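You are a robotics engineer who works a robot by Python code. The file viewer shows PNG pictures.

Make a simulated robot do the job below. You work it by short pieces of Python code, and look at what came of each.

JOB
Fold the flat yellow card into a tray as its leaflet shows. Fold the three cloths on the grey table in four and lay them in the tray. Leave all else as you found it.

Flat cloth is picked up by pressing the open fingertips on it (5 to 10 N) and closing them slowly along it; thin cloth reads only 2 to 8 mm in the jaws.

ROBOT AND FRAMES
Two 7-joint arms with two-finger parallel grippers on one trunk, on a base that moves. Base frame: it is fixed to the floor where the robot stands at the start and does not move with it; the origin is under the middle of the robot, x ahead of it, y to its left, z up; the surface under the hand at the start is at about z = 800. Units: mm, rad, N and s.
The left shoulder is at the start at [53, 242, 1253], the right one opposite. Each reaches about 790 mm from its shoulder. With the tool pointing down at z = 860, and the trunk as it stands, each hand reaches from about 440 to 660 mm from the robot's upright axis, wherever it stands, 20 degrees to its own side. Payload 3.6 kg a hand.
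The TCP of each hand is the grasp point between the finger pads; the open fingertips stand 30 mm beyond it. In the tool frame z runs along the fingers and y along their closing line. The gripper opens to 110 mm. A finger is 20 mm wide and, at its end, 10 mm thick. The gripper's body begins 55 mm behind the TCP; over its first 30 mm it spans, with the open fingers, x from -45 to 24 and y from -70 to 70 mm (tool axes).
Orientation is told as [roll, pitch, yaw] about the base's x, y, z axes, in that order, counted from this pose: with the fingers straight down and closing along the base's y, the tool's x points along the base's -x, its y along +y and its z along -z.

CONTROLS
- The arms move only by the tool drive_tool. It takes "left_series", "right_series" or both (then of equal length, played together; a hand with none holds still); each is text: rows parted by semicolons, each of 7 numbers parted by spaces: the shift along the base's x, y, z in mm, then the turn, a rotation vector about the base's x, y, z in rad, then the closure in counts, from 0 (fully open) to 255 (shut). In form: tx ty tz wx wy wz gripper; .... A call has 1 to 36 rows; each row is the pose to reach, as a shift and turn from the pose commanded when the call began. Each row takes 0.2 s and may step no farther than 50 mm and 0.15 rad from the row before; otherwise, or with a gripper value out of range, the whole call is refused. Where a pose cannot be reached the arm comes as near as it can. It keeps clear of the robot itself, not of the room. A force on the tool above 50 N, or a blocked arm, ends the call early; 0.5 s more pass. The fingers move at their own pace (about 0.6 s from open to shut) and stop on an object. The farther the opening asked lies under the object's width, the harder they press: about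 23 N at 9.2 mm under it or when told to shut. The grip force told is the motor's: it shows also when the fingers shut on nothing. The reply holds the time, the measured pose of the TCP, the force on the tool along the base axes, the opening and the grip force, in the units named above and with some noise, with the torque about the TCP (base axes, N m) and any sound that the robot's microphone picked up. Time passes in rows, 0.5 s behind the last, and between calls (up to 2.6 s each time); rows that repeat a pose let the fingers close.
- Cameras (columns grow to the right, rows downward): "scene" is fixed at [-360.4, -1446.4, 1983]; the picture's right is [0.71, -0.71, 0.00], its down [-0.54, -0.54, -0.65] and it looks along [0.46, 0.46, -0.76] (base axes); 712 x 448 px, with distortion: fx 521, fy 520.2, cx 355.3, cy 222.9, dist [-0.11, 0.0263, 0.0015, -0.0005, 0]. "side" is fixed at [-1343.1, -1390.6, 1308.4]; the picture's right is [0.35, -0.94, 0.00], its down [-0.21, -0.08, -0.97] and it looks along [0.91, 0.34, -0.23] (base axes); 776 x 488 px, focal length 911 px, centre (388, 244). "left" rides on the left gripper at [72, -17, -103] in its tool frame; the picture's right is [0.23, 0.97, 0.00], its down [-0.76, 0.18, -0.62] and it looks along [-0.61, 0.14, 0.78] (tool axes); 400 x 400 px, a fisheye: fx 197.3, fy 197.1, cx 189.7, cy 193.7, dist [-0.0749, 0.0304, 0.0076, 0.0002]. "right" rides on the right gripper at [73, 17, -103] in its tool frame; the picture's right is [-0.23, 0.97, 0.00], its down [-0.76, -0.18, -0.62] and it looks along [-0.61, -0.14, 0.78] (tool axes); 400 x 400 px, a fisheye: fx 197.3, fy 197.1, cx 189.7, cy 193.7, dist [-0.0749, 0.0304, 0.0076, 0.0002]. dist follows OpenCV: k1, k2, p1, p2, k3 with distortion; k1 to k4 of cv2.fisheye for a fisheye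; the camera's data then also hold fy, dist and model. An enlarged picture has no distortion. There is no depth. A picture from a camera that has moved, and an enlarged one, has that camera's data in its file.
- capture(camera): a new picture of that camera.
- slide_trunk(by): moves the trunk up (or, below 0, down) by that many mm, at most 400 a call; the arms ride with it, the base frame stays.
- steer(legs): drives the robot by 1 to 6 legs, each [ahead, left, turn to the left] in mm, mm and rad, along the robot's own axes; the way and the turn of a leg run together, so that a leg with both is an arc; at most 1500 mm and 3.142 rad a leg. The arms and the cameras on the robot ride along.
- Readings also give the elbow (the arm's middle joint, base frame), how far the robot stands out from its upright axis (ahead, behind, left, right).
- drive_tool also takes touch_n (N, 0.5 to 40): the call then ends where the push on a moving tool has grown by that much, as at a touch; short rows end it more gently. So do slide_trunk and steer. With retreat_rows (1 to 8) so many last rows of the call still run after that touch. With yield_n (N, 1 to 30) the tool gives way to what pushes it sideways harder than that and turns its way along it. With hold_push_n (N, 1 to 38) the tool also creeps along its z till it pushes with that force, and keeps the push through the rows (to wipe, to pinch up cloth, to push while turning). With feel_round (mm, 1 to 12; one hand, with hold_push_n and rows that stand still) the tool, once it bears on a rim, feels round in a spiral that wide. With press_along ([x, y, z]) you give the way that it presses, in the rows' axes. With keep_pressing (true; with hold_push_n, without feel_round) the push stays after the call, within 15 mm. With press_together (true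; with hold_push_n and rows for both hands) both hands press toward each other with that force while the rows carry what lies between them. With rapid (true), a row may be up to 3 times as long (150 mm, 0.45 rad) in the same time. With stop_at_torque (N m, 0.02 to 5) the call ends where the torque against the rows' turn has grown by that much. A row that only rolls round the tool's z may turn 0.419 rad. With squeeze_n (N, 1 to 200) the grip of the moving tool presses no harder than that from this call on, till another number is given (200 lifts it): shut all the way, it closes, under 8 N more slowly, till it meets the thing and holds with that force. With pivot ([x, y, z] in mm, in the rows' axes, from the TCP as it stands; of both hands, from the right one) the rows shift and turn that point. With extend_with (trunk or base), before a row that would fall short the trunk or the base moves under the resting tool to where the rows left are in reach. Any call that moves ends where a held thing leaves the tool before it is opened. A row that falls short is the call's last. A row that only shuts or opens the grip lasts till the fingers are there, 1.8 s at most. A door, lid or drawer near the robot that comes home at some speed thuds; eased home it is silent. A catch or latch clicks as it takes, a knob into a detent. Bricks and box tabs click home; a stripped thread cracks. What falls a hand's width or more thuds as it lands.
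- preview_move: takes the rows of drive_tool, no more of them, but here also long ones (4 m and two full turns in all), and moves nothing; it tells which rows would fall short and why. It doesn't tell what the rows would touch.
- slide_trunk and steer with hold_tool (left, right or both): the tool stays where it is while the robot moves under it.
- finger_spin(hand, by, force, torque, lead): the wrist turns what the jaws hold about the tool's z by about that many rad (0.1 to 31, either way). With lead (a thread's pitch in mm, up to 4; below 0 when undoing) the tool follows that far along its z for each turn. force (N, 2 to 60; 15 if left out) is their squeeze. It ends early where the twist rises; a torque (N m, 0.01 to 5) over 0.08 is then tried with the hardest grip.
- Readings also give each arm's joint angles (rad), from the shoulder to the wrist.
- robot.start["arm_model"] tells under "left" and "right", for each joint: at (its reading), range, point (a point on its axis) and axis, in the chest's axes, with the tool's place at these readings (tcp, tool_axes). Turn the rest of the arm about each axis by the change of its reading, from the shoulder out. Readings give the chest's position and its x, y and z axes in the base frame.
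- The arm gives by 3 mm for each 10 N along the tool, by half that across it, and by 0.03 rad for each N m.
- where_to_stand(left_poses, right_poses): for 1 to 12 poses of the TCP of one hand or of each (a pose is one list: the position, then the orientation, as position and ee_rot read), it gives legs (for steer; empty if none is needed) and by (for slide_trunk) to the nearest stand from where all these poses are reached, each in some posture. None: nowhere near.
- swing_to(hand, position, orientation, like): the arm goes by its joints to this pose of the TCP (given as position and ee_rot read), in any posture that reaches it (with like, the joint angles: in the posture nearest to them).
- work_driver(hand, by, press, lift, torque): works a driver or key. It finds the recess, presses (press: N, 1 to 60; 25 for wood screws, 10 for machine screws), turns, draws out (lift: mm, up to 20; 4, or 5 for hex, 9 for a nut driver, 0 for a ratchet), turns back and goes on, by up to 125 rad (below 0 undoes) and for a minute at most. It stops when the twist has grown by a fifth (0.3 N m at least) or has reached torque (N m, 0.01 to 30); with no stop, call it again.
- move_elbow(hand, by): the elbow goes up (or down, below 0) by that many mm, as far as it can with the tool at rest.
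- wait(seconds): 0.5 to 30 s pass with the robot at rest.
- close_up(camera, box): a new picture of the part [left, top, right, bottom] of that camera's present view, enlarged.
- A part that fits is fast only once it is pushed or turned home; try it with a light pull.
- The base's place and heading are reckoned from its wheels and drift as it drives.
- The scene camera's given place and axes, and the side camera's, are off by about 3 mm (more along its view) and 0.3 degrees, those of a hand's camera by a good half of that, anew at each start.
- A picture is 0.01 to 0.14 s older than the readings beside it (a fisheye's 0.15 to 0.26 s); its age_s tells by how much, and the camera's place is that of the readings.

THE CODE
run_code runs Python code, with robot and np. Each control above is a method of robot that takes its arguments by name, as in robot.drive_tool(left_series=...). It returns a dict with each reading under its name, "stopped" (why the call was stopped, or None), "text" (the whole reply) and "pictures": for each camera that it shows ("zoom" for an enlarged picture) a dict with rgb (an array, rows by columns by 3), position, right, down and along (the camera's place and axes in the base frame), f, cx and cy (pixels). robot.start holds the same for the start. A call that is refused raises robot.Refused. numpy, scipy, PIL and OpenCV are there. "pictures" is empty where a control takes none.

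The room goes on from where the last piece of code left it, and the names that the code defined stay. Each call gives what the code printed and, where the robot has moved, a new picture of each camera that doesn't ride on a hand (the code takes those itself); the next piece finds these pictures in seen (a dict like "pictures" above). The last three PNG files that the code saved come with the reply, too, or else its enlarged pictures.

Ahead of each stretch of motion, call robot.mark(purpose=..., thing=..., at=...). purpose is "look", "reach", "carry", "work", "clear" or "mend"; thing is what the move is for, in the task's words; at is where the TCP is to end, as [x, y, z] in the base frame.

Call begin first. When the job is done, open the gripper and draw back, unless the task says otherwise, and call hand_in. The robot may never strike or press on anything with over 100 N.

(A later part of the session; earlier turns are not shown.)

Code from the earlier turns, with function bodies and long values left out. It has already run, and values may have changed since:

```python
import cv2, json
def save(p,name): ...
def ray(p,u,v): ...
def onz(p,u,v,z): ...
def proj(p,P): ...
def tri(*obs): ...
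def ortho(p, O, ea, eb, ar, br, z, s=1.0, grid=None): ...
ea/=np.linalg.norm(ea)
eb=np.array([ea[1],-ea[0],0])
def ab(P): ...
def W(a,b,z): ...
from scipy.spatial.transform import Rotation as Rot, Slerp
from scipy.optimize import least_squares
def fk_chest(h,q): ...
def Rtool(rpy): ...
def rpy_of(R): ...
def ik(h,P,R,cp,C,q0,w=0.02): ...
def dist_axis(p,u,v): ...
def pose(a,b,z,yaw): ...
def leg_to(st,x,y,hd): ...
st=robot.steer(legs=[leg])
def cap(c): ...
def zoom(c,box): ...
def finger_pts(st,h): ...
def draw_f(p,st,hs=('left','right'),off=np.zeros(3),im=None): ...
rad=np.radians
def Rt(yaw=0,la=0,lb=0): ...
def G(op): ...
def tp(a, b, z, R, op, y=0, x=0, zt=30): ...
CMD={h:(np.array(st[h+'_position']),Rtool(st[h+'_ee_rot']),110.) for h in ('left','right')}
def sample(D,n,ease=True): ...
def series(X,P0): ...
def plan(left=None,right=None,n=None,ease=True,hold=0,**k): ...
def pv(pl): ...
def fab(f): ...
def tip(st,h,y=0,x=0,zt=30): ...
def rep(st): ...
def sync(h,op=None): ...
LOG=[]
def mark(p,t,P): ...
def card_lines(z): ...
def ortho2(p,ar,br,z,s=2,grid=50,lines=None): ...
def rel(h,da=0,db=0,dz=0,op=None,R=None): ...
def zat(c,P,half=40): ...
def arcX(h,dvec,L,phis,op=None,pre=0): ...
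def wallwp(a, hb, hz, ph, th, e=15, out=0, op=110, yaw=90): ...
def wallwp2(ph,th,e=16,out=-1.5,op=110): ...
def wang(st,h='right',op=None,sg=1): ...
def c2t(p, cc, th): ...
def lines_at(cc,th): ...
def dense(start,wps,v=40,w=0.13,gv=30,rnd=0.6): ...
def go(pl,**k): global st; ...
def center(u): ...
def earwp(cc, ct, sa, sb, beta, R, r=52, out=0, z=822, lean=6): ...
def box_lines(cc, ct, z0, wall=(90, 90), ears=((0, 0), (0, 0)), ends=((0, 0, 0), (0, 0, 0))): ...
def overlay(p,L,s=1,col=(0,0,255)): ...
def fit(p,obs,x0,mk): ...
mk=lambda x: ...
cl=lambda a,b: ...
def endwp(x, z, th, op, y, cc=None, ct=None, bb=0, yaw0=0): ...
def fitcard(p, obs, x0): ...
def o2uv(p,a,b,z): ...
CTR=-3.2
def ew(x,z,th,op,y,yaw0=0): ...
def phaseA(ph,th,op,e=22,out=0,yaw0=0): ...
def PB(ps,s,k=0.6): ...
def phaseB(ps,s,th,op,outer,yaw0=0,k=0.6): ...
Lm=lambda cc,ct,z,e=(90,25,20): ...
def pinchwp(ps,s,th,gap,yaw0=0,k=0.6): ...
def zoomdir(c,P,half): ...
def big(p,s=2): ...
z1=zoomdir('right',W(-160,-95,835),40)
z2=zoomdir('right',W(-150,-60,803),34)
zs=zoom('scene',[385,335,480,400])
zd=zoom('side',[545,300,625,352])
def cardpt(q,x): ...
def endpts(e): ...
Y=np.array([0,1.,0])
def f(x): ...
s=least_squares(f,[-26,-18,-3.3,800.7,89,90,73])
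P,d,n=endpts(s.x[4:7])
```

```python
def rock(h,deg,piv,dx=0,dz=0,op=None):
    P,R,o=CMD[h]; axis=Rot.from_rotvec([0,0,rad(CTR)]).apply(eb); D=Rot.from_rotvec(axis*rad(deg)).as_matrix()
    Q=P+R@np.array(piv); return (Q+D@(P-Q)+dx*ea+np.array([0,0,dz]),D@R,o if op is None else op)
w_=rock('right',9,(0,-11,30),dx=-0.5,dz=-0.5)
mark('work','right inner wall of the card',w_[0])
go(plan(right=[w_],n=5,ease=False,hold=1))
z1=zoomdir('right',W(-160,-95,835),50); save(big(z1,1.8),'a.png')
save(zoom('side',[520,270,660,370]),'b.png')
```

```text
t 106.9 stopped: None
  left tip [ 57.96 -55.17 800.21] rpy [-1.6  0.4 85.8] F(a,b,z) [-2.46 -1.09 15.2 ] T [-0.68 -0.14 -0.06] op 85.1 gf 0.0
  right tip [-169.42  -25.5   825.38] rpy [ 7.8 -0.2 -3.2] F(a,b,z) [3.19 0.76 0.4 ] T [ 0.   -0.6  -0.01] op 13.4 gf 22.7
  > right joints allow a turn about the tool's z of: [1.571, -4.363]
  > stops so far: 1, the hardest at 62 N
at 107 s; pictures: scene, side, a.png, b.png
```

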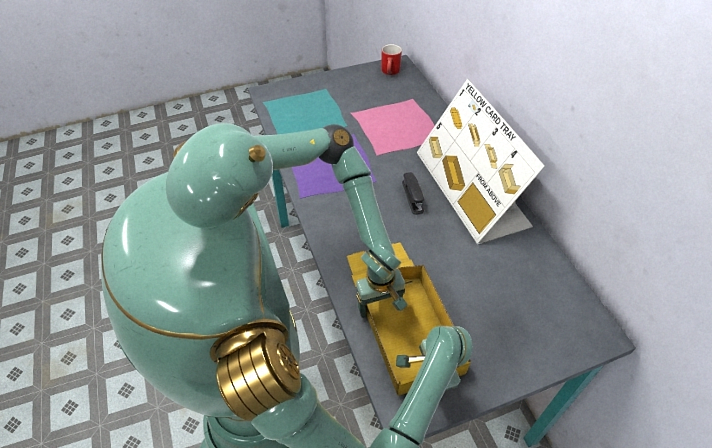

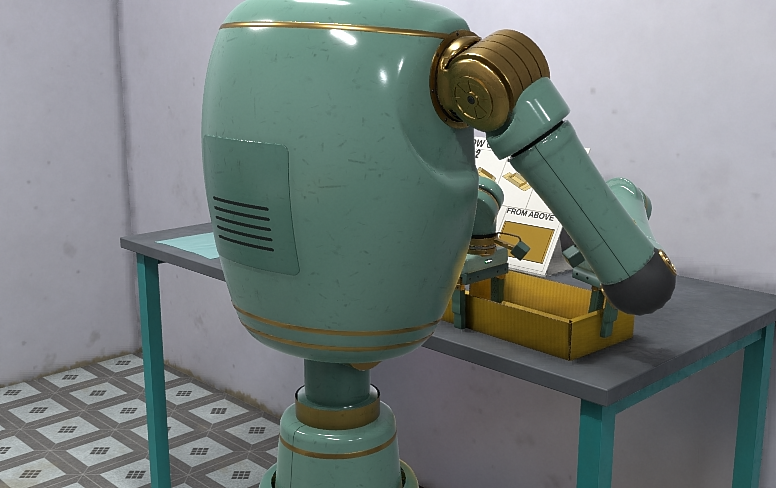

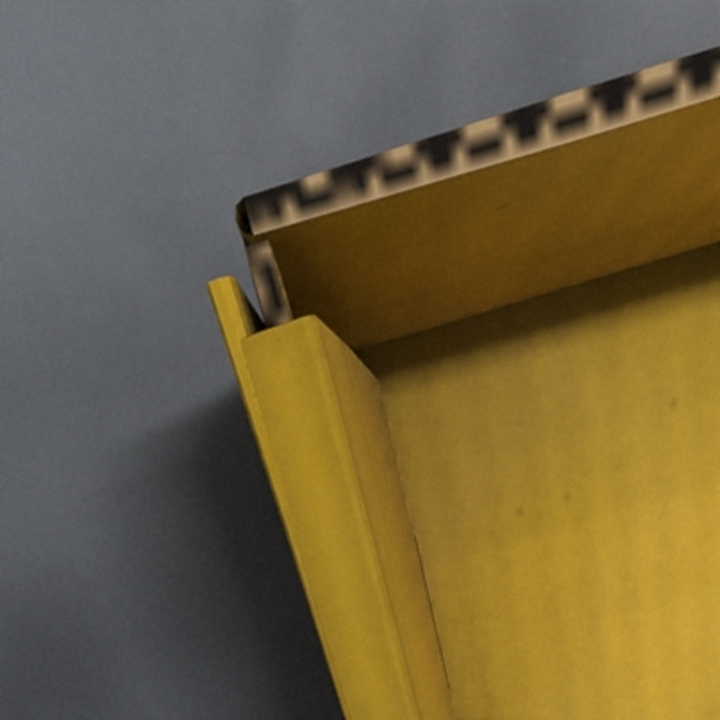

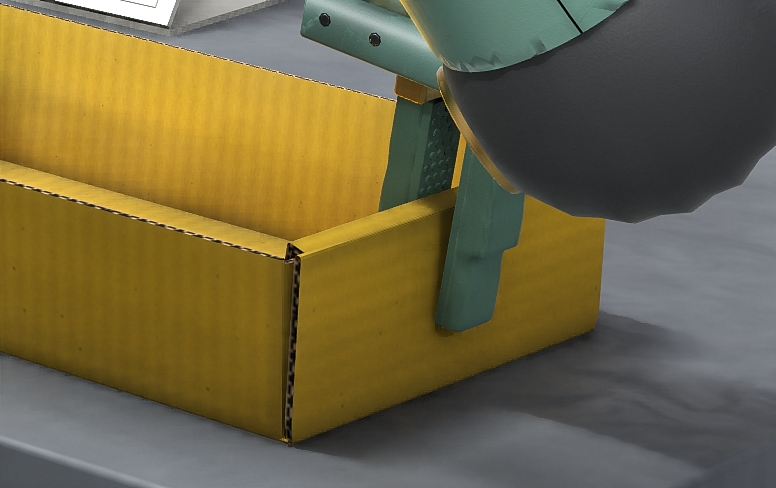

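```python
w_=endwp(1.5,22,-0.5,0,0)
mark('work','right inner wall of the card',w_[0])
go(plan(right=[w_],n=5,ease=False,hold=1))
z1=zoomdir('right',W(-160,-85,825),50); save(big(z1,1.8),'a.png')
save(zoom('side',[520,270,660,370]),'b.png')
```

```text
t 108.2 stopped: None
  left tip [ 57.96 -55.17 800.21] rpy [-1.6  0.4 85.8] F(a,b,z) [-2.7  -0.65 15.1 ] T [-0.71 -0.15 -0.1 ] op 85.3 gf 0.2
  right tip [-169.29  -25.67  825.4 ] rpy [ 0.8  0.  -3.3] F(a,b,z) [ 3.11 -0.63  5.7 ] T [-0.04  0.51 -0.03] op 13.0 gf 23.3
  > right joints allow a turn about the tool's z of: [1.396, -4.538]
  > stops so far: 1, the hardest at 62 N
at 108 s; pictures: scene, side, a.png, b.png
```

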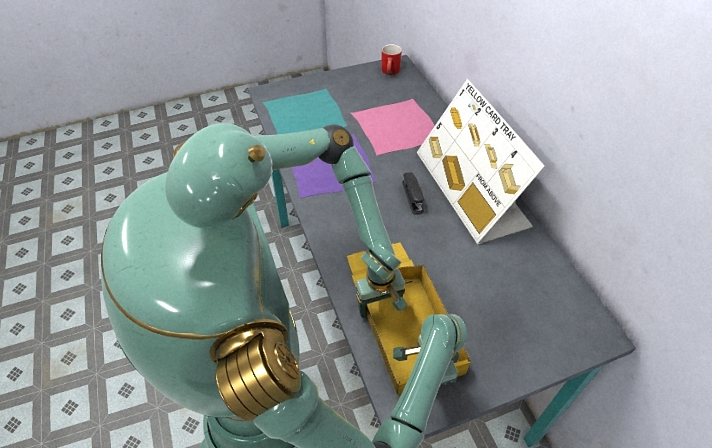

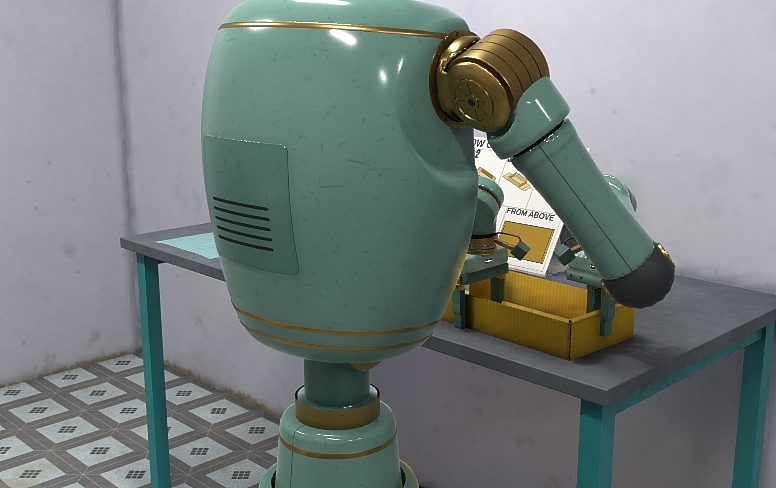

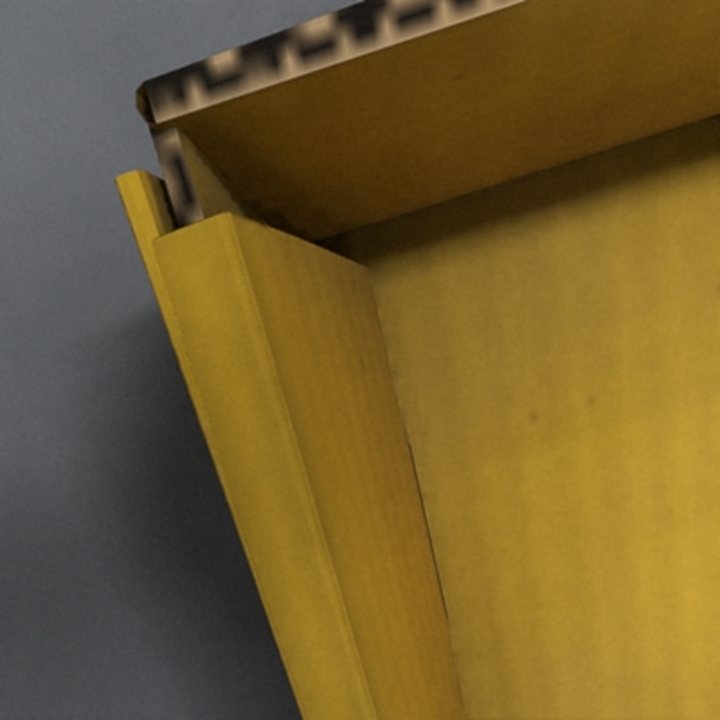

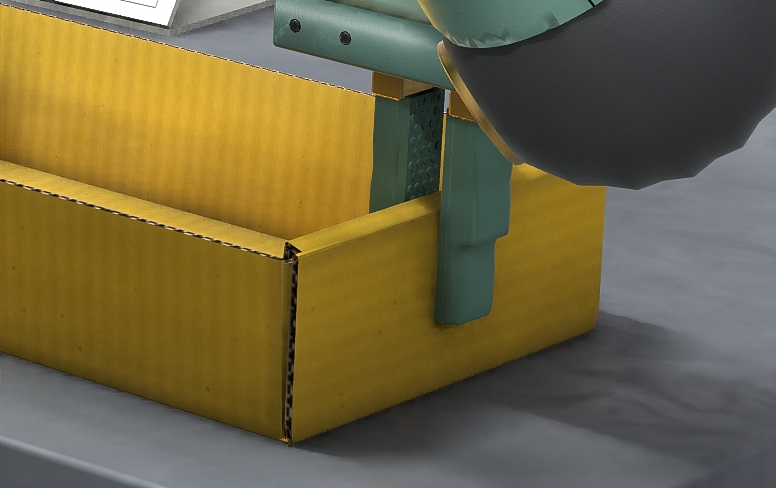

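```python
CR=np.array([-25.4,-17.6])
mark('work','right inner wall of the card',endwp(3.5,8,0,0,0)[0])
go(plan(right=[endwp(5,23.5,-0.5,22,0),endwp(5,15,-2,24,0),endwp(3.5,8,-4,24,0)],v=8,gv=14,rnd=0.2))
go(plan(right=[endwp(2.5,8,-4,0,0)],n=2,ease=False,hold=1))
z1=zoomdir('right',W(-160,-85,825),50); save(big(z1,1.8),'a.png')
```

```text
t 110.4 stopped: None
  left tip [ 58.   -55.22 800.21] rpy [-1.6  0.5 85.8] F(a,b,z) [-3.26 -1.16 15.3 ] T [-0.71 -0.17 -0.11] op 85.3 gf 0.4
  right tip [-169.63  -24.47  809.36] rpy [-3.6  0.2 -3.3] F(a,b,z) [4.83 1.23 4.3 ] T [0.02 0.24 0.01] op 25.4 gf 2.1
  > right joints allow a turn about the tool's z of: [1.745, -4.538]
  > stops so far: 1, the hardest at 62 N
t 111.1 stopped: stopped in row 1 (left hand): the force on the tool passed its limit at 63 N (the readings are from after the stop); the commanded pose is now the measured one
  left tip [ 57.64 -53.95 800.12] rpy [-2.   0.4 85.8] F(a,b,z) [ 1.09 -0.27  1.  ] T [-0.11 -0.08 -0.01] op 85.4 gf 0.5
  right tip [-169.46  -24.26  809.24] rpy [-3.1 -0.1 -3.3] F(a,b,z) [-1.14  0.4   0.2 ] T [-0.    0.29 -0.02] op 14.7 gf 5.6
  > right joints allow a turn about the tool's z of: [1.745, -4.538]
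  > stops so far: 2, the hardest at 63 N
  > stopped in row 1 (left hand): the force on the tool passed its limit at 63 N (the readings are from after the stop); the commanded pose is now the measured one
at 111 s; hardest force stop 63 N; pictures: scene, side, a.png
```

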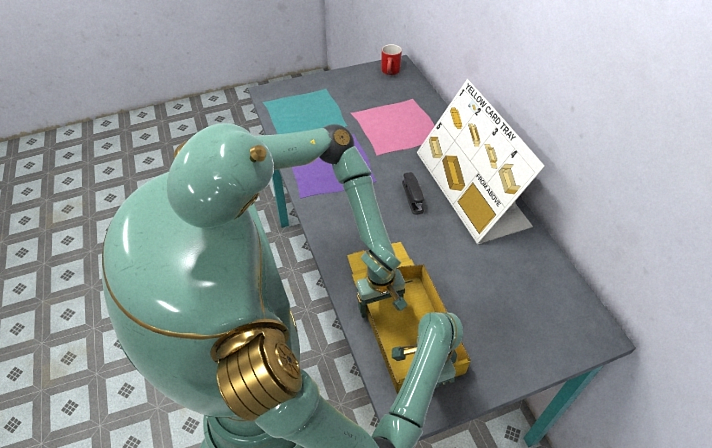

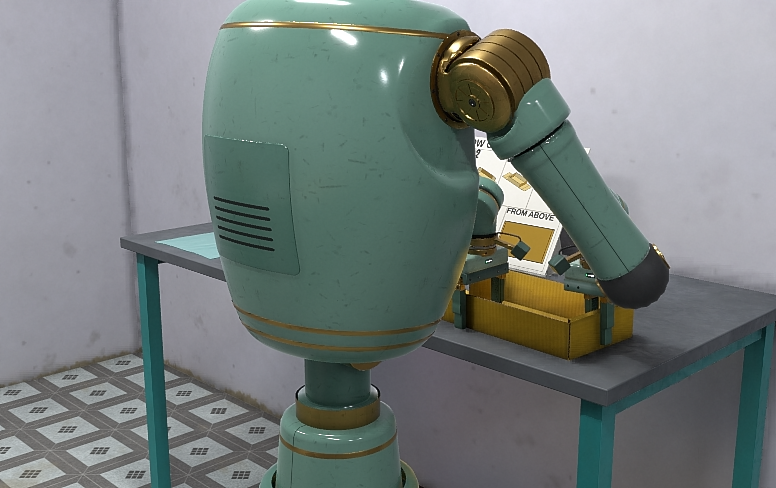

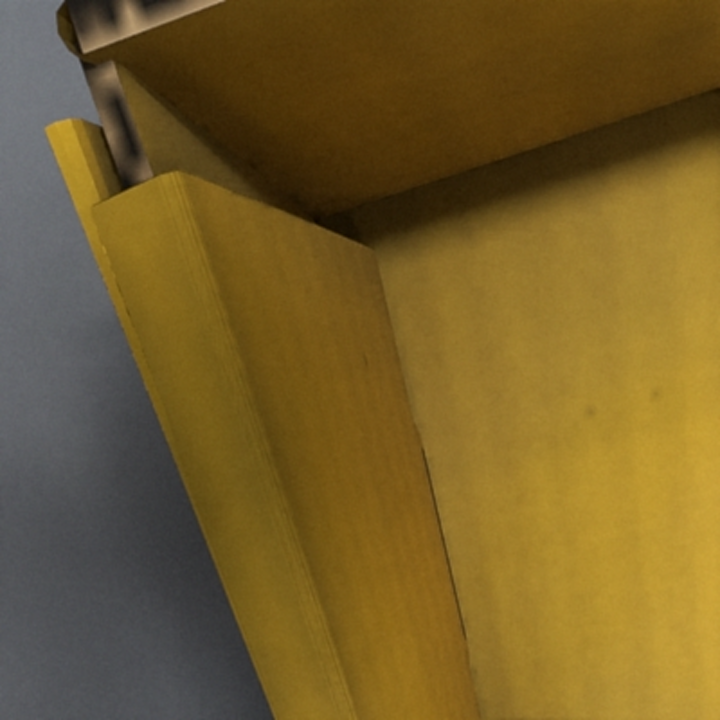

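```python
sync('left',85.);sync('right',14.7)
wr=[endwp(3.5,8,-3,9,0),endwp(3.5,8,-3,4,0),endwp(3.5,8,-3,0,0),endwp(4.2,8.3,-1.2,0,0),endwp(4.8,8.5,0.5,0,0)]
X=np.array([np.r_[w[0],Rot.from_matrix(w[1]@CMD['right'][1].T).as_rotvec(),w[2]] for w in wr]); X=np.vstack([X,X[-1:]])
XL=plan(left=[rel('left',dz=12,db=-3)],n=2,ease=False,hold=4)['left']
mark('work','right inner wall of the card',wr[-1][0])
go({'left':XL,'right':X})
z1=zoomdir('right',W(-160,-85,825),60); save(big(z1,1.8),'a.png')
save(zoom('side',[520,270,660,370]),'b.png')
```

```text
t 113.0 stopped: None
  left tip [ 58.29 -57.56 812.31] rpy [-1.7  0.4 85.9] F(a,b,z) [ 0.47 -0.43  0.3 ] T [-0.08 -0.05 -0.01] op 85.1 gf 0.0
  right tip [-170.25  -25.45  809.1 ] rpy [ 0.   0.  -3.3] F(a,b,z) [-0.41  0.3   1.7 ] T [ 0.14  0.08 -0.05] op 9.0 gf 23.3
  > left joints allow a turn about the tool's z of: [2.793, -3.84]
  > right joints allow a turn about the tool's z of: [1.92, -4.538]
  > stops so far: 2, the hardest at 63 N
at 113 s; pictures: scene, side, a.png, b.png
```

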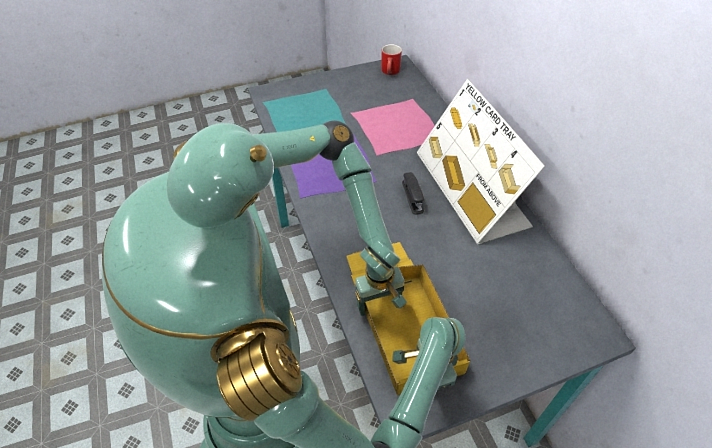

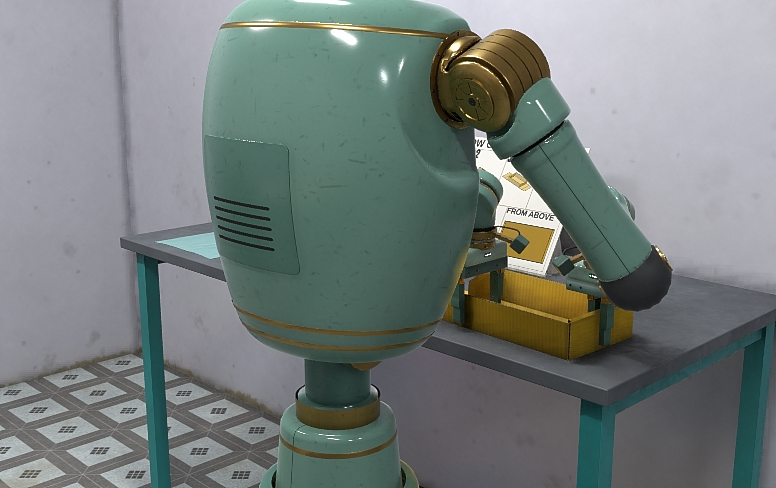

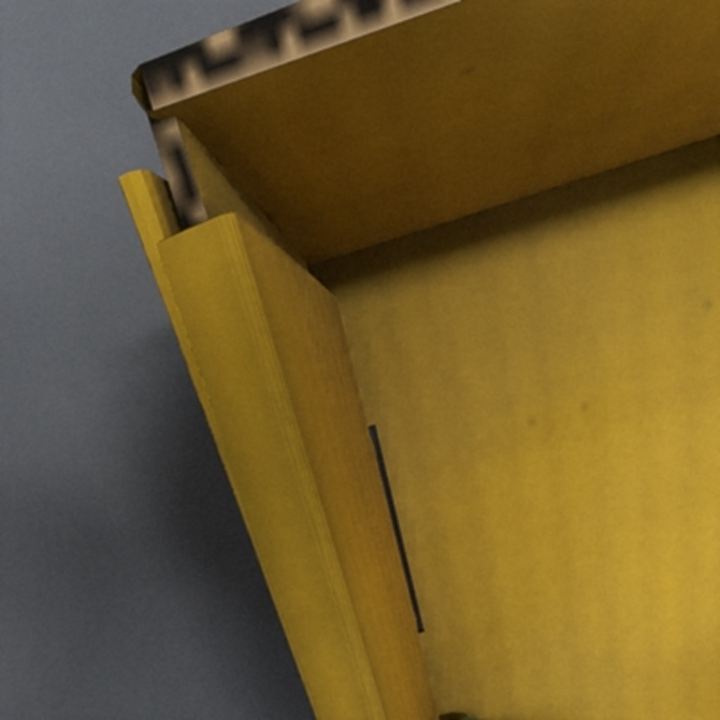

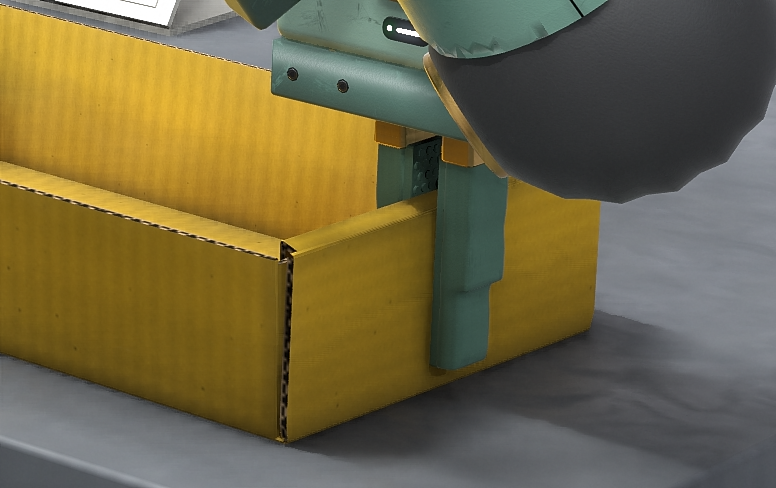

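```python
print([ [k for k in s.keys() if k not in robot.start] for s in LOG[-5:]])
w_=rel('right',dz=-6)
mark('work','right inner wall of the card',w_[0])
pl=plan(right=[w_],n=4,ease=False,hold=1); pl['right']=np.vstack([np.r_[CMD['right'][0],0,0,0,0][None],pl['right']])
go(pl,squeeze_n=9)
z1=zoomdir('right',W(-160,-85,825),60); save(big(z1,1.8),'a.png')
save(zoom('side',[520,270,660,370]),'b.png')
```

```text
[['left_still pressing with', "right joints allow a turn about the tool's z of", 'stops so far'], ['left_still pressing with', "right joints allow a turn about the tool's z of", 'stops so far'], ['left_still pressing with', "right joints allow a turn about the tool's z of", 'stops so far'], ["right joints allow a turn about the tool's z of", 'stops so far', 'stopped in row 1 (left hand)'], ["left joints allow a turn about the tool's z of", "right joints allow a turn about the tool's z of", 'stops so far']]
t 114.2 stopped: None
  left tip [ 58.39 -57.99 812.32] rpy [-1.8  0.4 85.9] F(a,b,z) [0.67 0.03 0.1 ] T [-0.01 -0.09  0.  ] op 85.1 gf 0.1
  right tip [-170.13  -25.11  807.7 ] rpy [-0.  -0.1 -3.2] F(a,b,z) [-1.27 -0.63 11.3 ] T [0.02 0.05 0.01] op 9.4 gf 10.4
  > right joints allow a turn about the tool's z of: [1.92, -4.538]
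  > heard: click, click
  > stops so far: 2, the hardest at 63 N
at 114 s; pictures: scene, side, a.png, b.png
```

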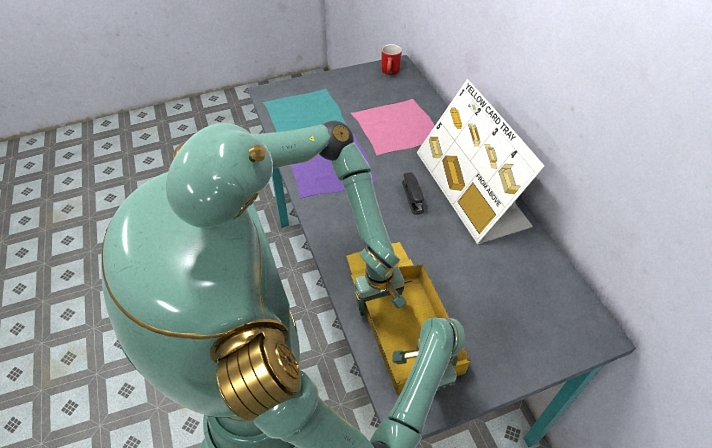

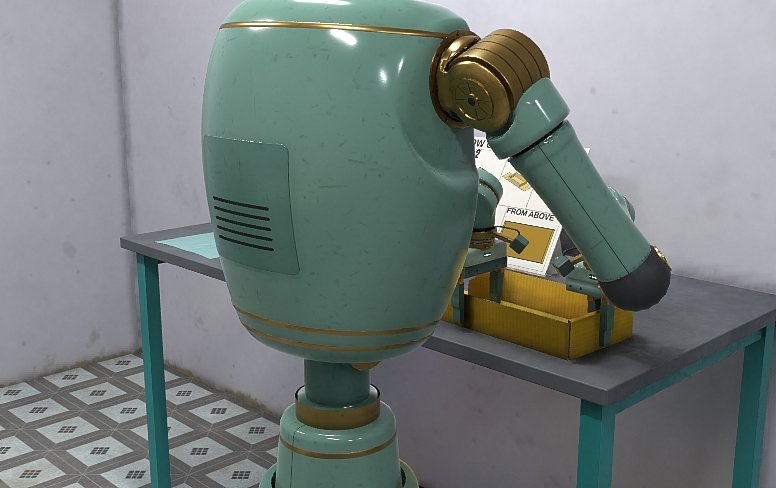

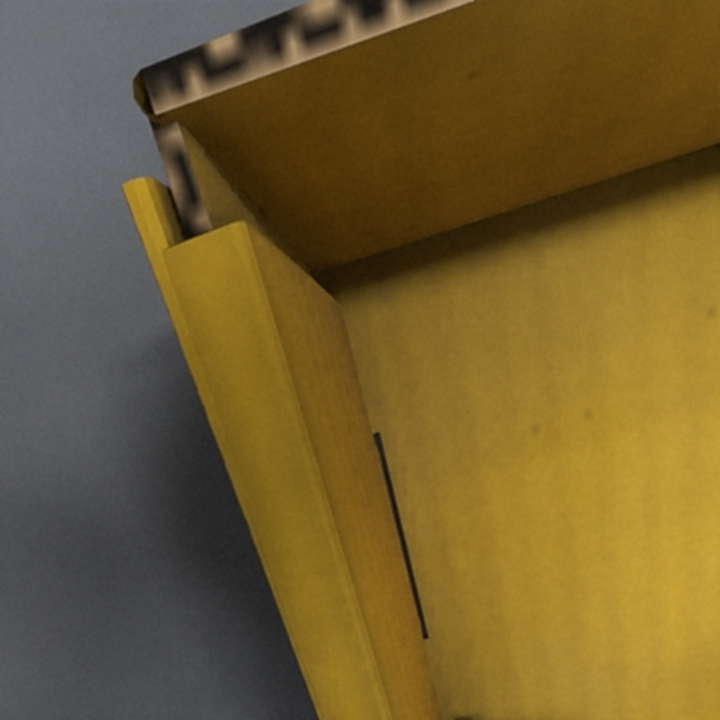

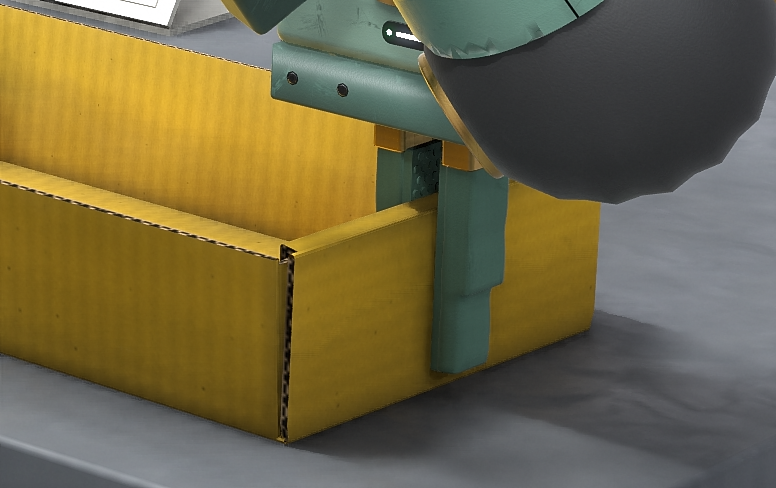

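```python
sync('right',0.)
CMD['right']=(CMD['right'][0]-np.array([0,0,4.9]),Rot.from_rotvec([0,0,rad(CTR)]).as_matrix()@Rt(0,la=0.5),0.)   # aim lies below the pose while pressing
PIV=(0,-5,38.5)
base_r=(CMD['right'][0]+np.array([0,0,4.0]),CMD['right'][1],0.)
def rtilt(deg):
    P,R,o=base_r; axis=Rot.from_rotvec([0,0,rad(CTR)]).apply(eb); D=Rot.from_rotvec(axis*rad(deg)).as_matrix()
    Q=P+R@np.array(PIV); return (Q+D@(P-Q),D@R,o)
CL=np.array([-29.5,-13.5]);CTL=-3.3;Z0L=800.0
def lw(x,z,th,op,y):
    # left end: x inward of its crease; y = tool point toward the box; hand at yaw 180
    R=Rot.from_rotvec([0,0,rad(CTL)]).as_matrix()@Rt(180,la=-th)
    return tp(*c2t((149.5-x,0),CL,CTL),Z0L+z,R,op,y=y)
PL=tip(st,'left')
sync('left',85.)
wl=[tp(PL[0],PL[1]-3,850,Rt(86),88),tp(PL[0]+5,PL[1]+2,900,Rt(92),80),tp(150,-25,915,Rt(125,la=-8),45),tp(240,-3,905,Rt(160,la=-20),10),lw(-140,60,28,0,10),lw(-138,24,30,0,10)]
pl=plan(left=wl,v=30,gv=28,rnd=0.4); n=len(pl['left'])
XR=[]
for i in range(n):
    u=np.clip((i+1-0.5*n)/(0.42*n),0,1); w_=rtilt(5.0*(3*u*u-2*u**3)); k=min((i+1)/2,1)
    XR.append(np.r_[CMD['right'][0]*(1-k)+w_[0]*k,Rot.from_matrix(w_[1]@CMD['right'][1].T).as_rotvec(),0])
pl['right']=np.array(XR)
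for i in range(n): print(i,ab(pl['left'][i,:3]).round(),np.degrees(np.linalg.norm(pl['right'][i,3:6])).round(1))
r=pv(pl)
```

```text
0 [ 59. -59. 852.] 0.0
1 [ 59. -60. 879.] 0.0
2 [ 61. -58. 908.] 0.0
3 [ 69. -54. 929.] 0.0
4 [ 88. -48. 934.] 0.0
5 [108. -41. 937.] 0.0
6 [127. -34. 940.] 0.0
7 [147. -28. 943.] 0.0
8 [166. -22. 943.] 0.0
9 [185. -18. 941.] 0.2
10 [204. -14. 939.] 0.9
11 [223.  -9. 936.] 1.7
12 [242.  -5. 934.] 2.7
13 [257.  -1. 922.] 3.7
14 [270.   2. 902.] 4.4
15 [280.   4. 880.] 4.9
16 [281.   4. 855.] 5.0
17 [281.   4. 845.] 5.0
18 rows: every row is in reach
at 114 s; pictures: scene, side
```

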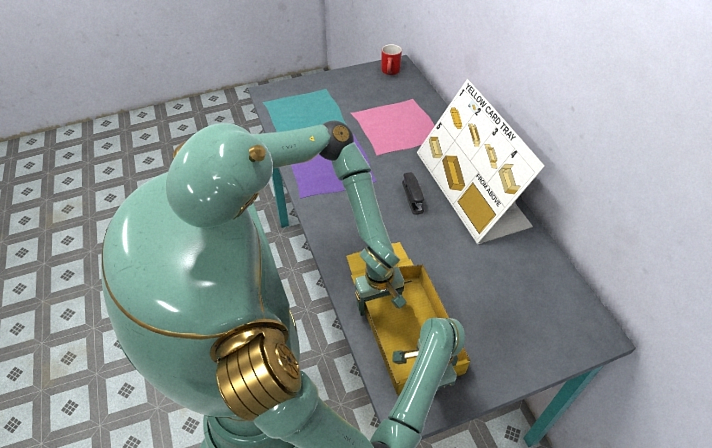

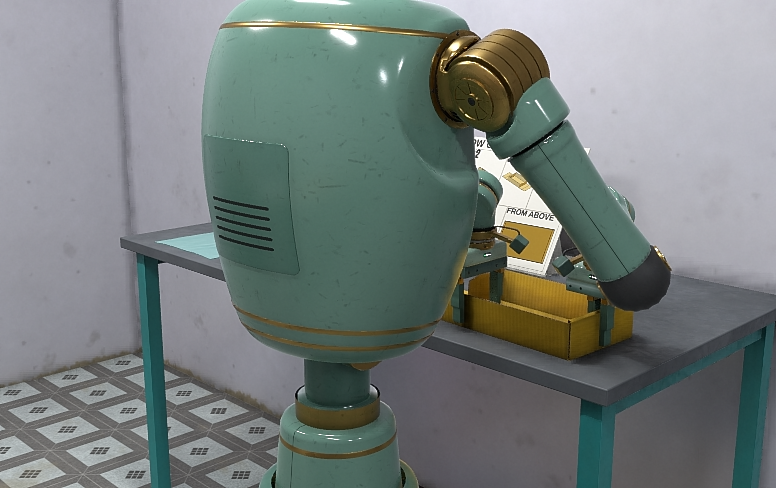

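```python
mark('reach','left end wall of the card',pl['left'][-1,:3])
go(pl,squeeze_n=200)
save(zoom('scene',[310,215,500,400]),'a.png')
pl_=cap('left');pl_=cap('left')
save(big(pl_,2),'b.png')
save(zoom('side',[430,250,670,390]),'c.png')
```

```text
t 118.7 stopped: None
  left tip [265.5    4.37 818.74] rpy [ 30.1   0.1 176.7] F(a,b,z) [ 0.46 -0.21  0.5 ] T [-0.03 -0.02  0.02] op 0.0 gf 17.8
  right tip [-170.98  -25.25  807.8 ] rpy [ 4.7 -0.1 -3.2] F(a,b,z) [-0.42  0.52  1.5 ] T [-0.01 -0.16  0.02] op 9.1 gf 23.1
  > left joints allow a turn about the tool's z of: [2.793, -3.142]
  > right joints allow a turn about the tool's z of: [1.571, -4.538]
  > stops so far: 2, the hardest at 63 N
at 119 s; pictures: scene, side, a.png, b.png, c.png
```

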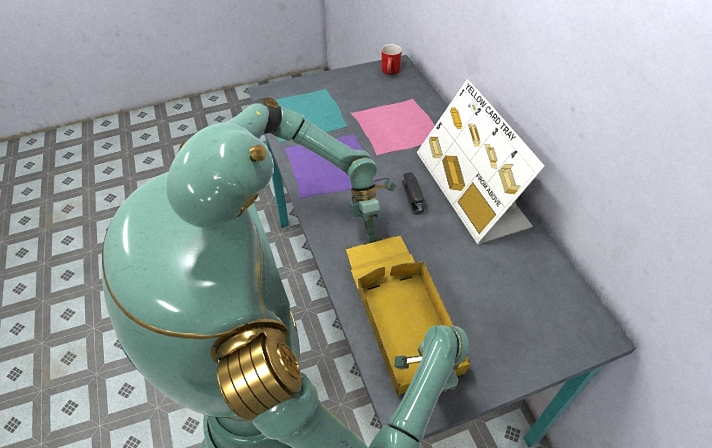

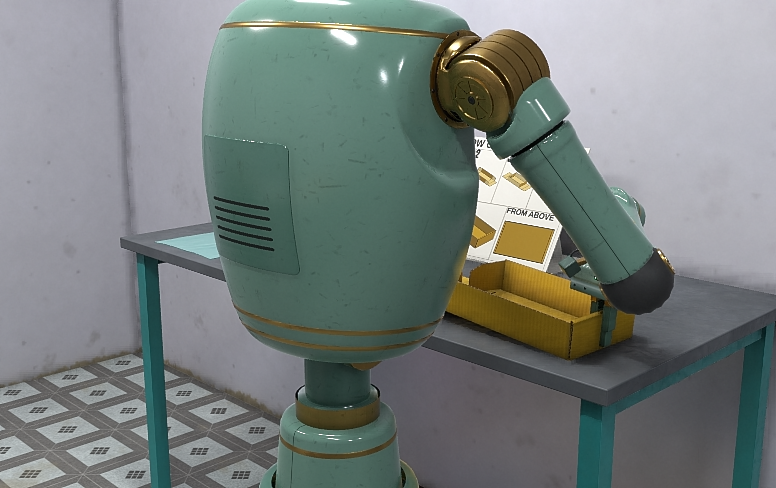

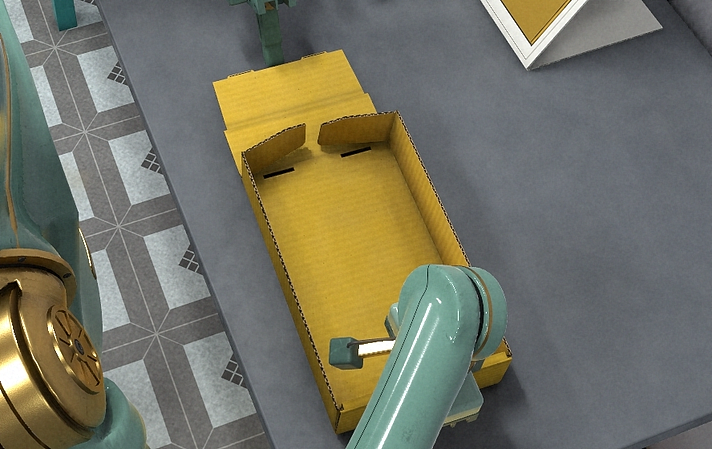

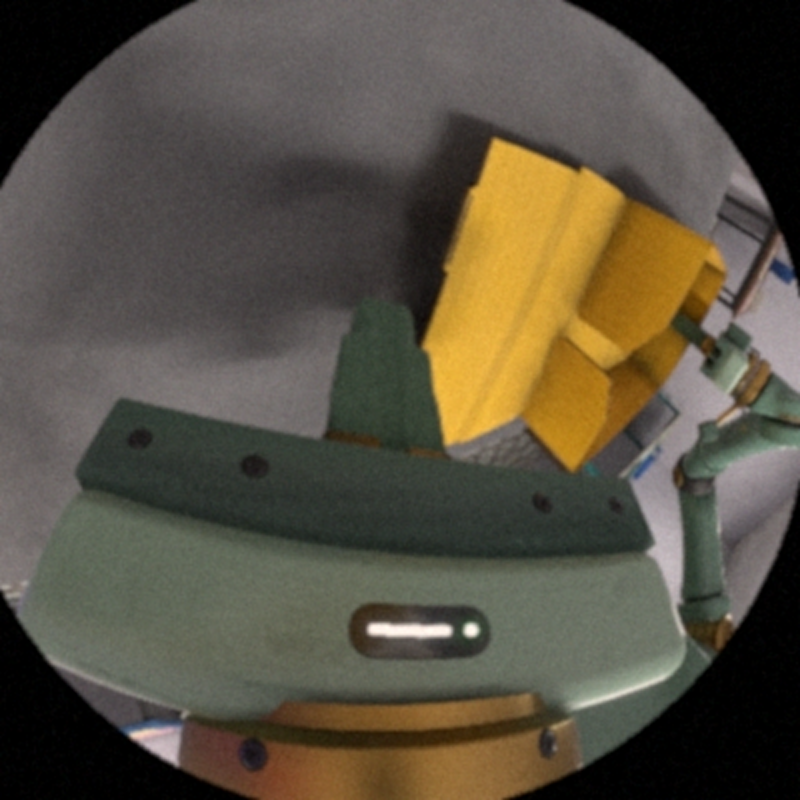

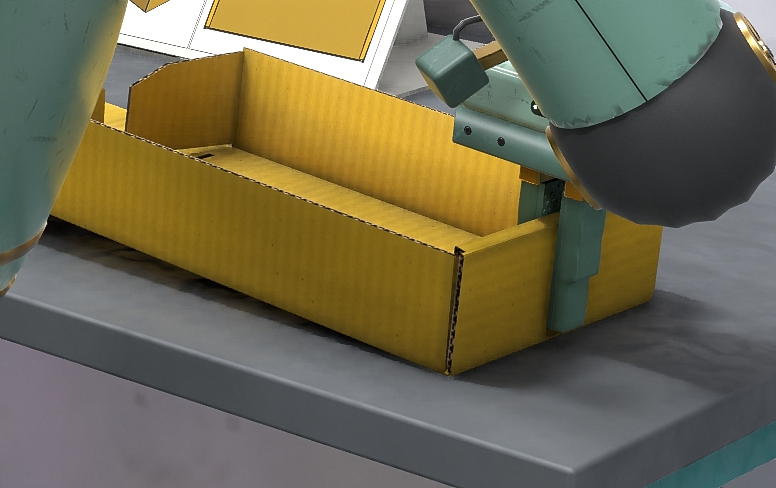

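```python
pl_=cap('left')
def cpt(q,x):  # x: a,b,turn,z of the right bottom edge, pitch
    t=rad(x[4]); d=q[0]+151; a=-151+d*np.cos(t)-q[2]*np.sin(t); z=d*np.sin(t)+q[2]*np.cos(t)
    return W(*c2t((a,q[1]),x[:2],x[2]),x[3]+z)
obs=[((280,81,1.5),(494,139)),((213,88.5,1.5),(582,167)),((149,88.5,1.5),(627,200)),((147,90,62.5),(711,241)),((147,-90,62.5),(573,472)),((149,-88.5,1.5),(523,416)),((283.5,60,1.5),(471,188)),((283.5,32,1.5),(444,266))]
f=lambda x:np.r_[np.concatenate([proj(pl_,cpt(q,x))[0]-np.array(uv)/2 for q,uv in obs]),(x[4]-4.6)/0.3]
s=least_squares(f,[-29,-13,-3.3,800,4.6]); print(s.x,s.fun.round(1))
print('tip edge',ab(cpt((280,0,0),s.x)),'crease',ab(cpt((149.5,0,0),s.x)),'finger corner',tip(st,'left',y=10))
im=big(pl_,2)
for q,uv in obs: cv2.circle(im,tuple((proj(pl_,cpt(q,s.x))[0]*2).astype(int)),3,(0,0,255),1)
save(im,'a.png')
```

```text
[-28.8  -14.49  -3.54 797.15   4.35] [ 0.  -0.   0.7 -0.1 -1.4 -2.5  1.1  1.2  0.6 -0.2 -2.5  0.2 -0.5  1.8
  1.1 -1.  -0.8]
tip edge [249.43   2.7  829.83] crease [119.55  -5.32 819.93] finger corner [256.86   3.86 823.75]
at 119 s; pictures: a.png
```

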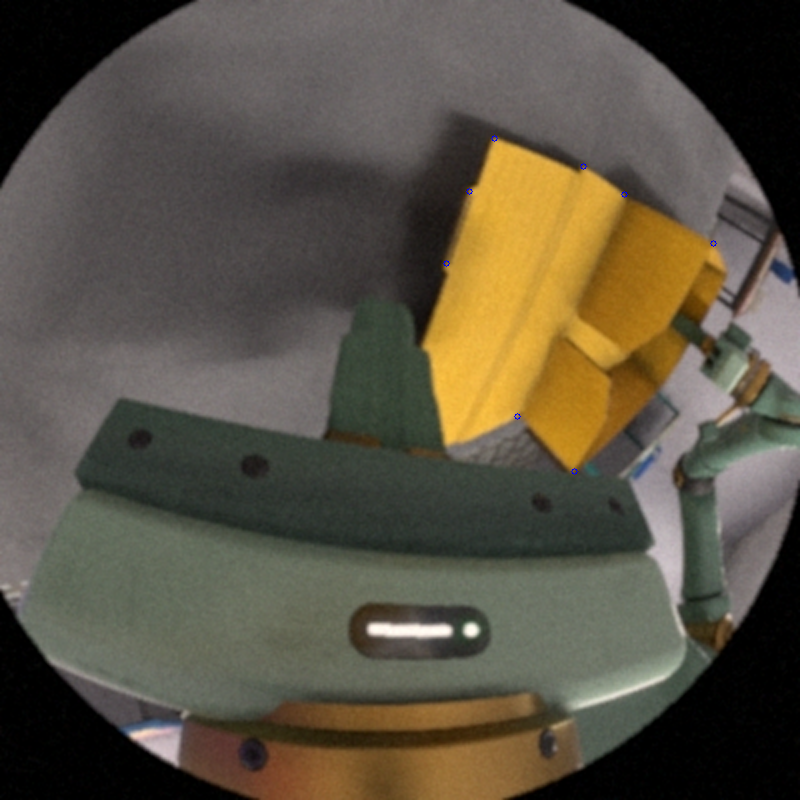

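```python
CL=np.array([-29.2,-14.5]);CTL=-3.5;Z0L=799.5
def lww(x,z,th,op,y): return lw(x,z-2.3*th/30,th,op,y)
def lA(ph,th,op,e=18,pitch=0,out=0):
    p=rad(ph);t=rad(th);u=np.array([-np.cos(p),np.sin(p)]);n=np.array([-np.sin(p),-np.cos(p)])
    T=131*u+1.5*n+e*np.array([np.sin(t),-np.cos(t)]) if ph<90-th else (131-e)*u+1.5*n
    return lww(T[0]-out,T[1]+300*np.sin(rad(pitch)),th,op,op/2+10)
def lB(ps,s,th,op,k=0.6):
    T=PB(ps,s,k); return lww(T[0],T[1],th,op,op/2+10)
seq=[(lA(4.35,30,0,17,4.35,out=9),5),(lA(4.35,30,0,17,4.35,out=2.5),5),(lA(5,30,0,17,4.3,out=-0.5),4.8),(lA(9,30,0,17,3.3,out=-0.5),3.2),(lA(14,30,0,18,2.0,out=-0.5),1.4),(lA(20,30,0,19,0.8),-0.4),(lA(27,30,0,20,0),-1.5),
 (lA(35,30,8,21),-1.7),(lA(43,30,20,22),-1.7),(lA(51,30,32,22),-1.6),(lA(59,30,44,22),-1.5),(lA(67,28,52,22),-1.4),(lA(75,25.5,55,22),-1.3),(lA(83,23,55,22),-1.2),(lA(90,21,55,22),-1.2),
 (lB(13,40,20,58),-1.2),(lB(25,42,20,61),-1.2),(lB(36,44,20,64),-1.2),(lB(45,46,20,64),-1.2)]
def rowsof(h,wps): return np.array([np.r_[w[0],Rot.from_matrix(w[1]@CMD[h][1].T).as_rotvec(),w[2]] for w in wps])
pl={'left':rowsof('left',[s_[0] for s_ in seq]),'right':rowsof('right',[rtilt(s_[1]) for s_ in seq])}
print(np.linalg.norm(np.diff(np.vstack([CMD['left'][0],pl['left'][:,:3]]),axis=0),axis=1).round())
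r=pv(pl)
if 'every row' in r['text']:
    mark('work','left end wall of the card',pl['left'][-1,:3])
    go(pl)
    save(zoom('scene',[310,215,500,400]),'a.png')
    save(zoom('side',[430,240,670,390]),'c.png')
    pl_=cap('left')
    save(overlay(pl_,box_lines(CL,CTL,798,(88,88),((90,90),(90,90)),((90,25,20),(90,90,90))),2),'b.png')
```

```text
[12.  7.  3.  4.  4.  7. 12. 14. 12. 13. 12. 13. 15. 16. 14.  9.  8.  8.
  8.]
19 rows: every row is in reach
t 122.9 stopped: None
  left tip [123.83  -4.5  887.01] rpy [ 20.    0.1 176.5] F(a,b,z) [ 0.28 -0.35  0.3 ] T [-0.05 -0.03  0.02] op 63.7 gf 0.1
  right tip [-169.73  -26.51  807.5 ] rpy [-0.6  0.  -3. ] F(a,b,z) [0.27 1.09 2.8 ] T [-0.31  0.41  0.05] op 9.1 gf 23.0
  > left joints allow a turn about the tool's z of: [3.665, -2.967]
  > right joints allow a turn about the tool's z of: [1.92, -4.538]
  > stops so far: 2, the hardest at 63 N
at 123 s; pictures: scene, side, a.png, c.png, b.png
```

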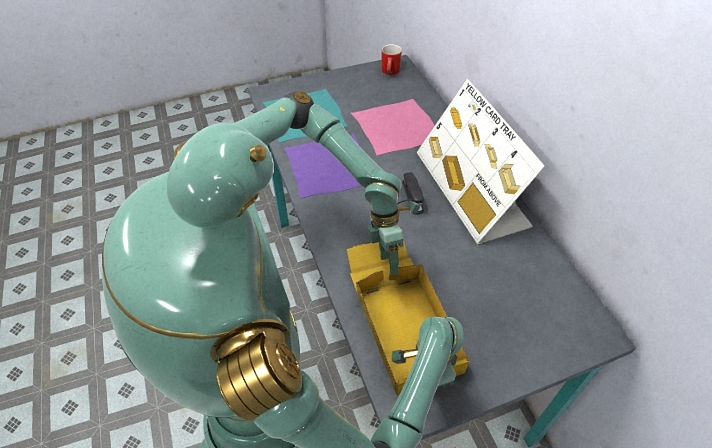

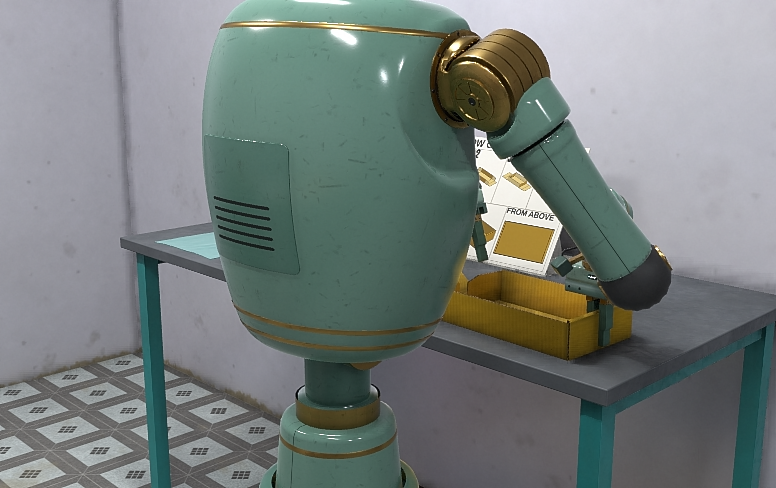

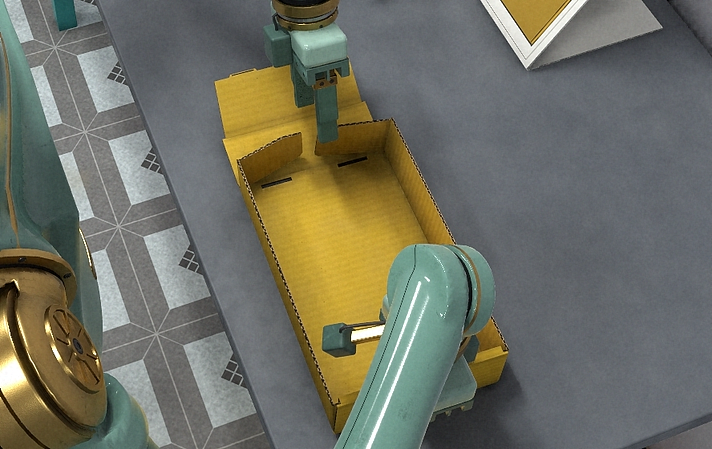

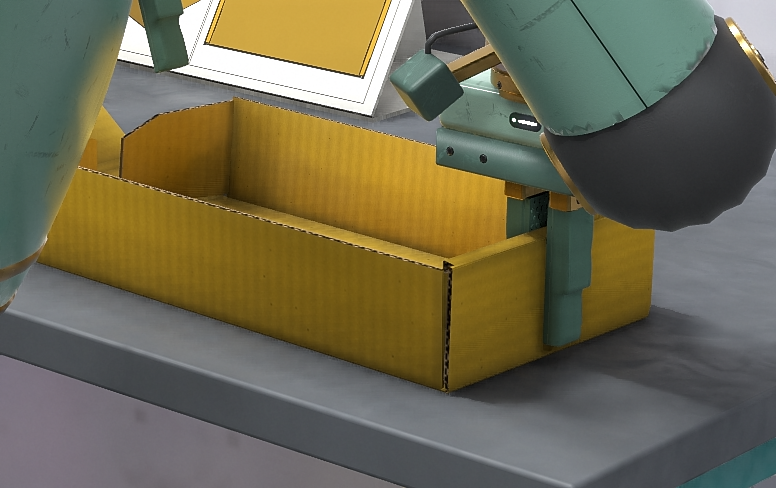

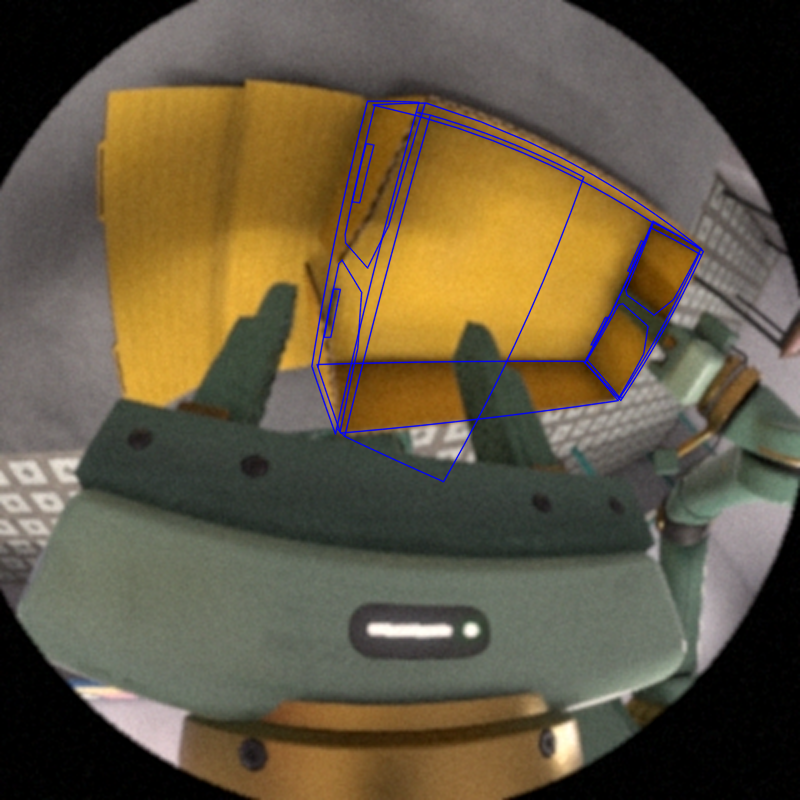

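```python
pl_=cap('left'); zs=zoom('scene',[335,225,445,300])
def lend(e):
    t=np.cumsum(rad(e)); d=[np.array([np.cos(a),0,np.sin(a)]) for a in t]
    P0=np.array([149.5,0,0]);P1=P0+64*d[0];P2=P1+7*d[1];P3=P2+60*d[2]; return P0,P1,P2,P3
def f(x):
    P=lend([x[4],x[5]/2,x[5]/2]); r=[]
    for q,uv in [(P[3]+81*Y,(108,92)),(P[1]+88.5*Y,(246,80)),(P[0]+88.5*Y,(367,97)),(np.array([146,89.,63]),(425,98)),(np.array([146,-89.,63]),(341,431)),(np.array([-141,-85.5,1.5]),(587,361)),(np.array([-146,-89,63]),(620,401)),(np.array([-146,89,63]),(701,249))]:
        r.extend(proj(pl_,cardpt(q,x))[0]-np.array(uv)/2)
    return np.array(r)
s=least_squares(f,[-29,-14,-3.5,798,10,25]); print(s.x,s.fun.round(1))
e=[s.x[4],s.x[5]/2,s.x[5]/2]; print([(p-np.array([149.5,0,0])).round(1) for p in lend(e)])
save(overlay(pl_,box_lines(s.x[:2],s.x[2],s.x[3],(88,88),((75,75),(90,90)),(e,(90,90,90))),2),'b.png')
save(overlay(zs,box_lines((-31,-13),-3.3,797.7,(88,88),((75,75),(90,90)),(e,(90,90,90))),1.5),'a.png')
```

```text
[-28.78 -12.76  -3.37 799.8    8.25  31.65] [-0.1 -0.4 -0.3 -0.1 -0.   0.3  0.8  0.6 -0.3  0.8 -1.9 -0.7 -0.4 -0.9
  1.  -0.8]
[array([0., 0., 0.]), array([63.3,  0. ,  9.2]), array([69.7,  0. , 12. ]), array([115.8,   0. ,  50.5])]
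at 123 s; pictures: b.png, a.png
```

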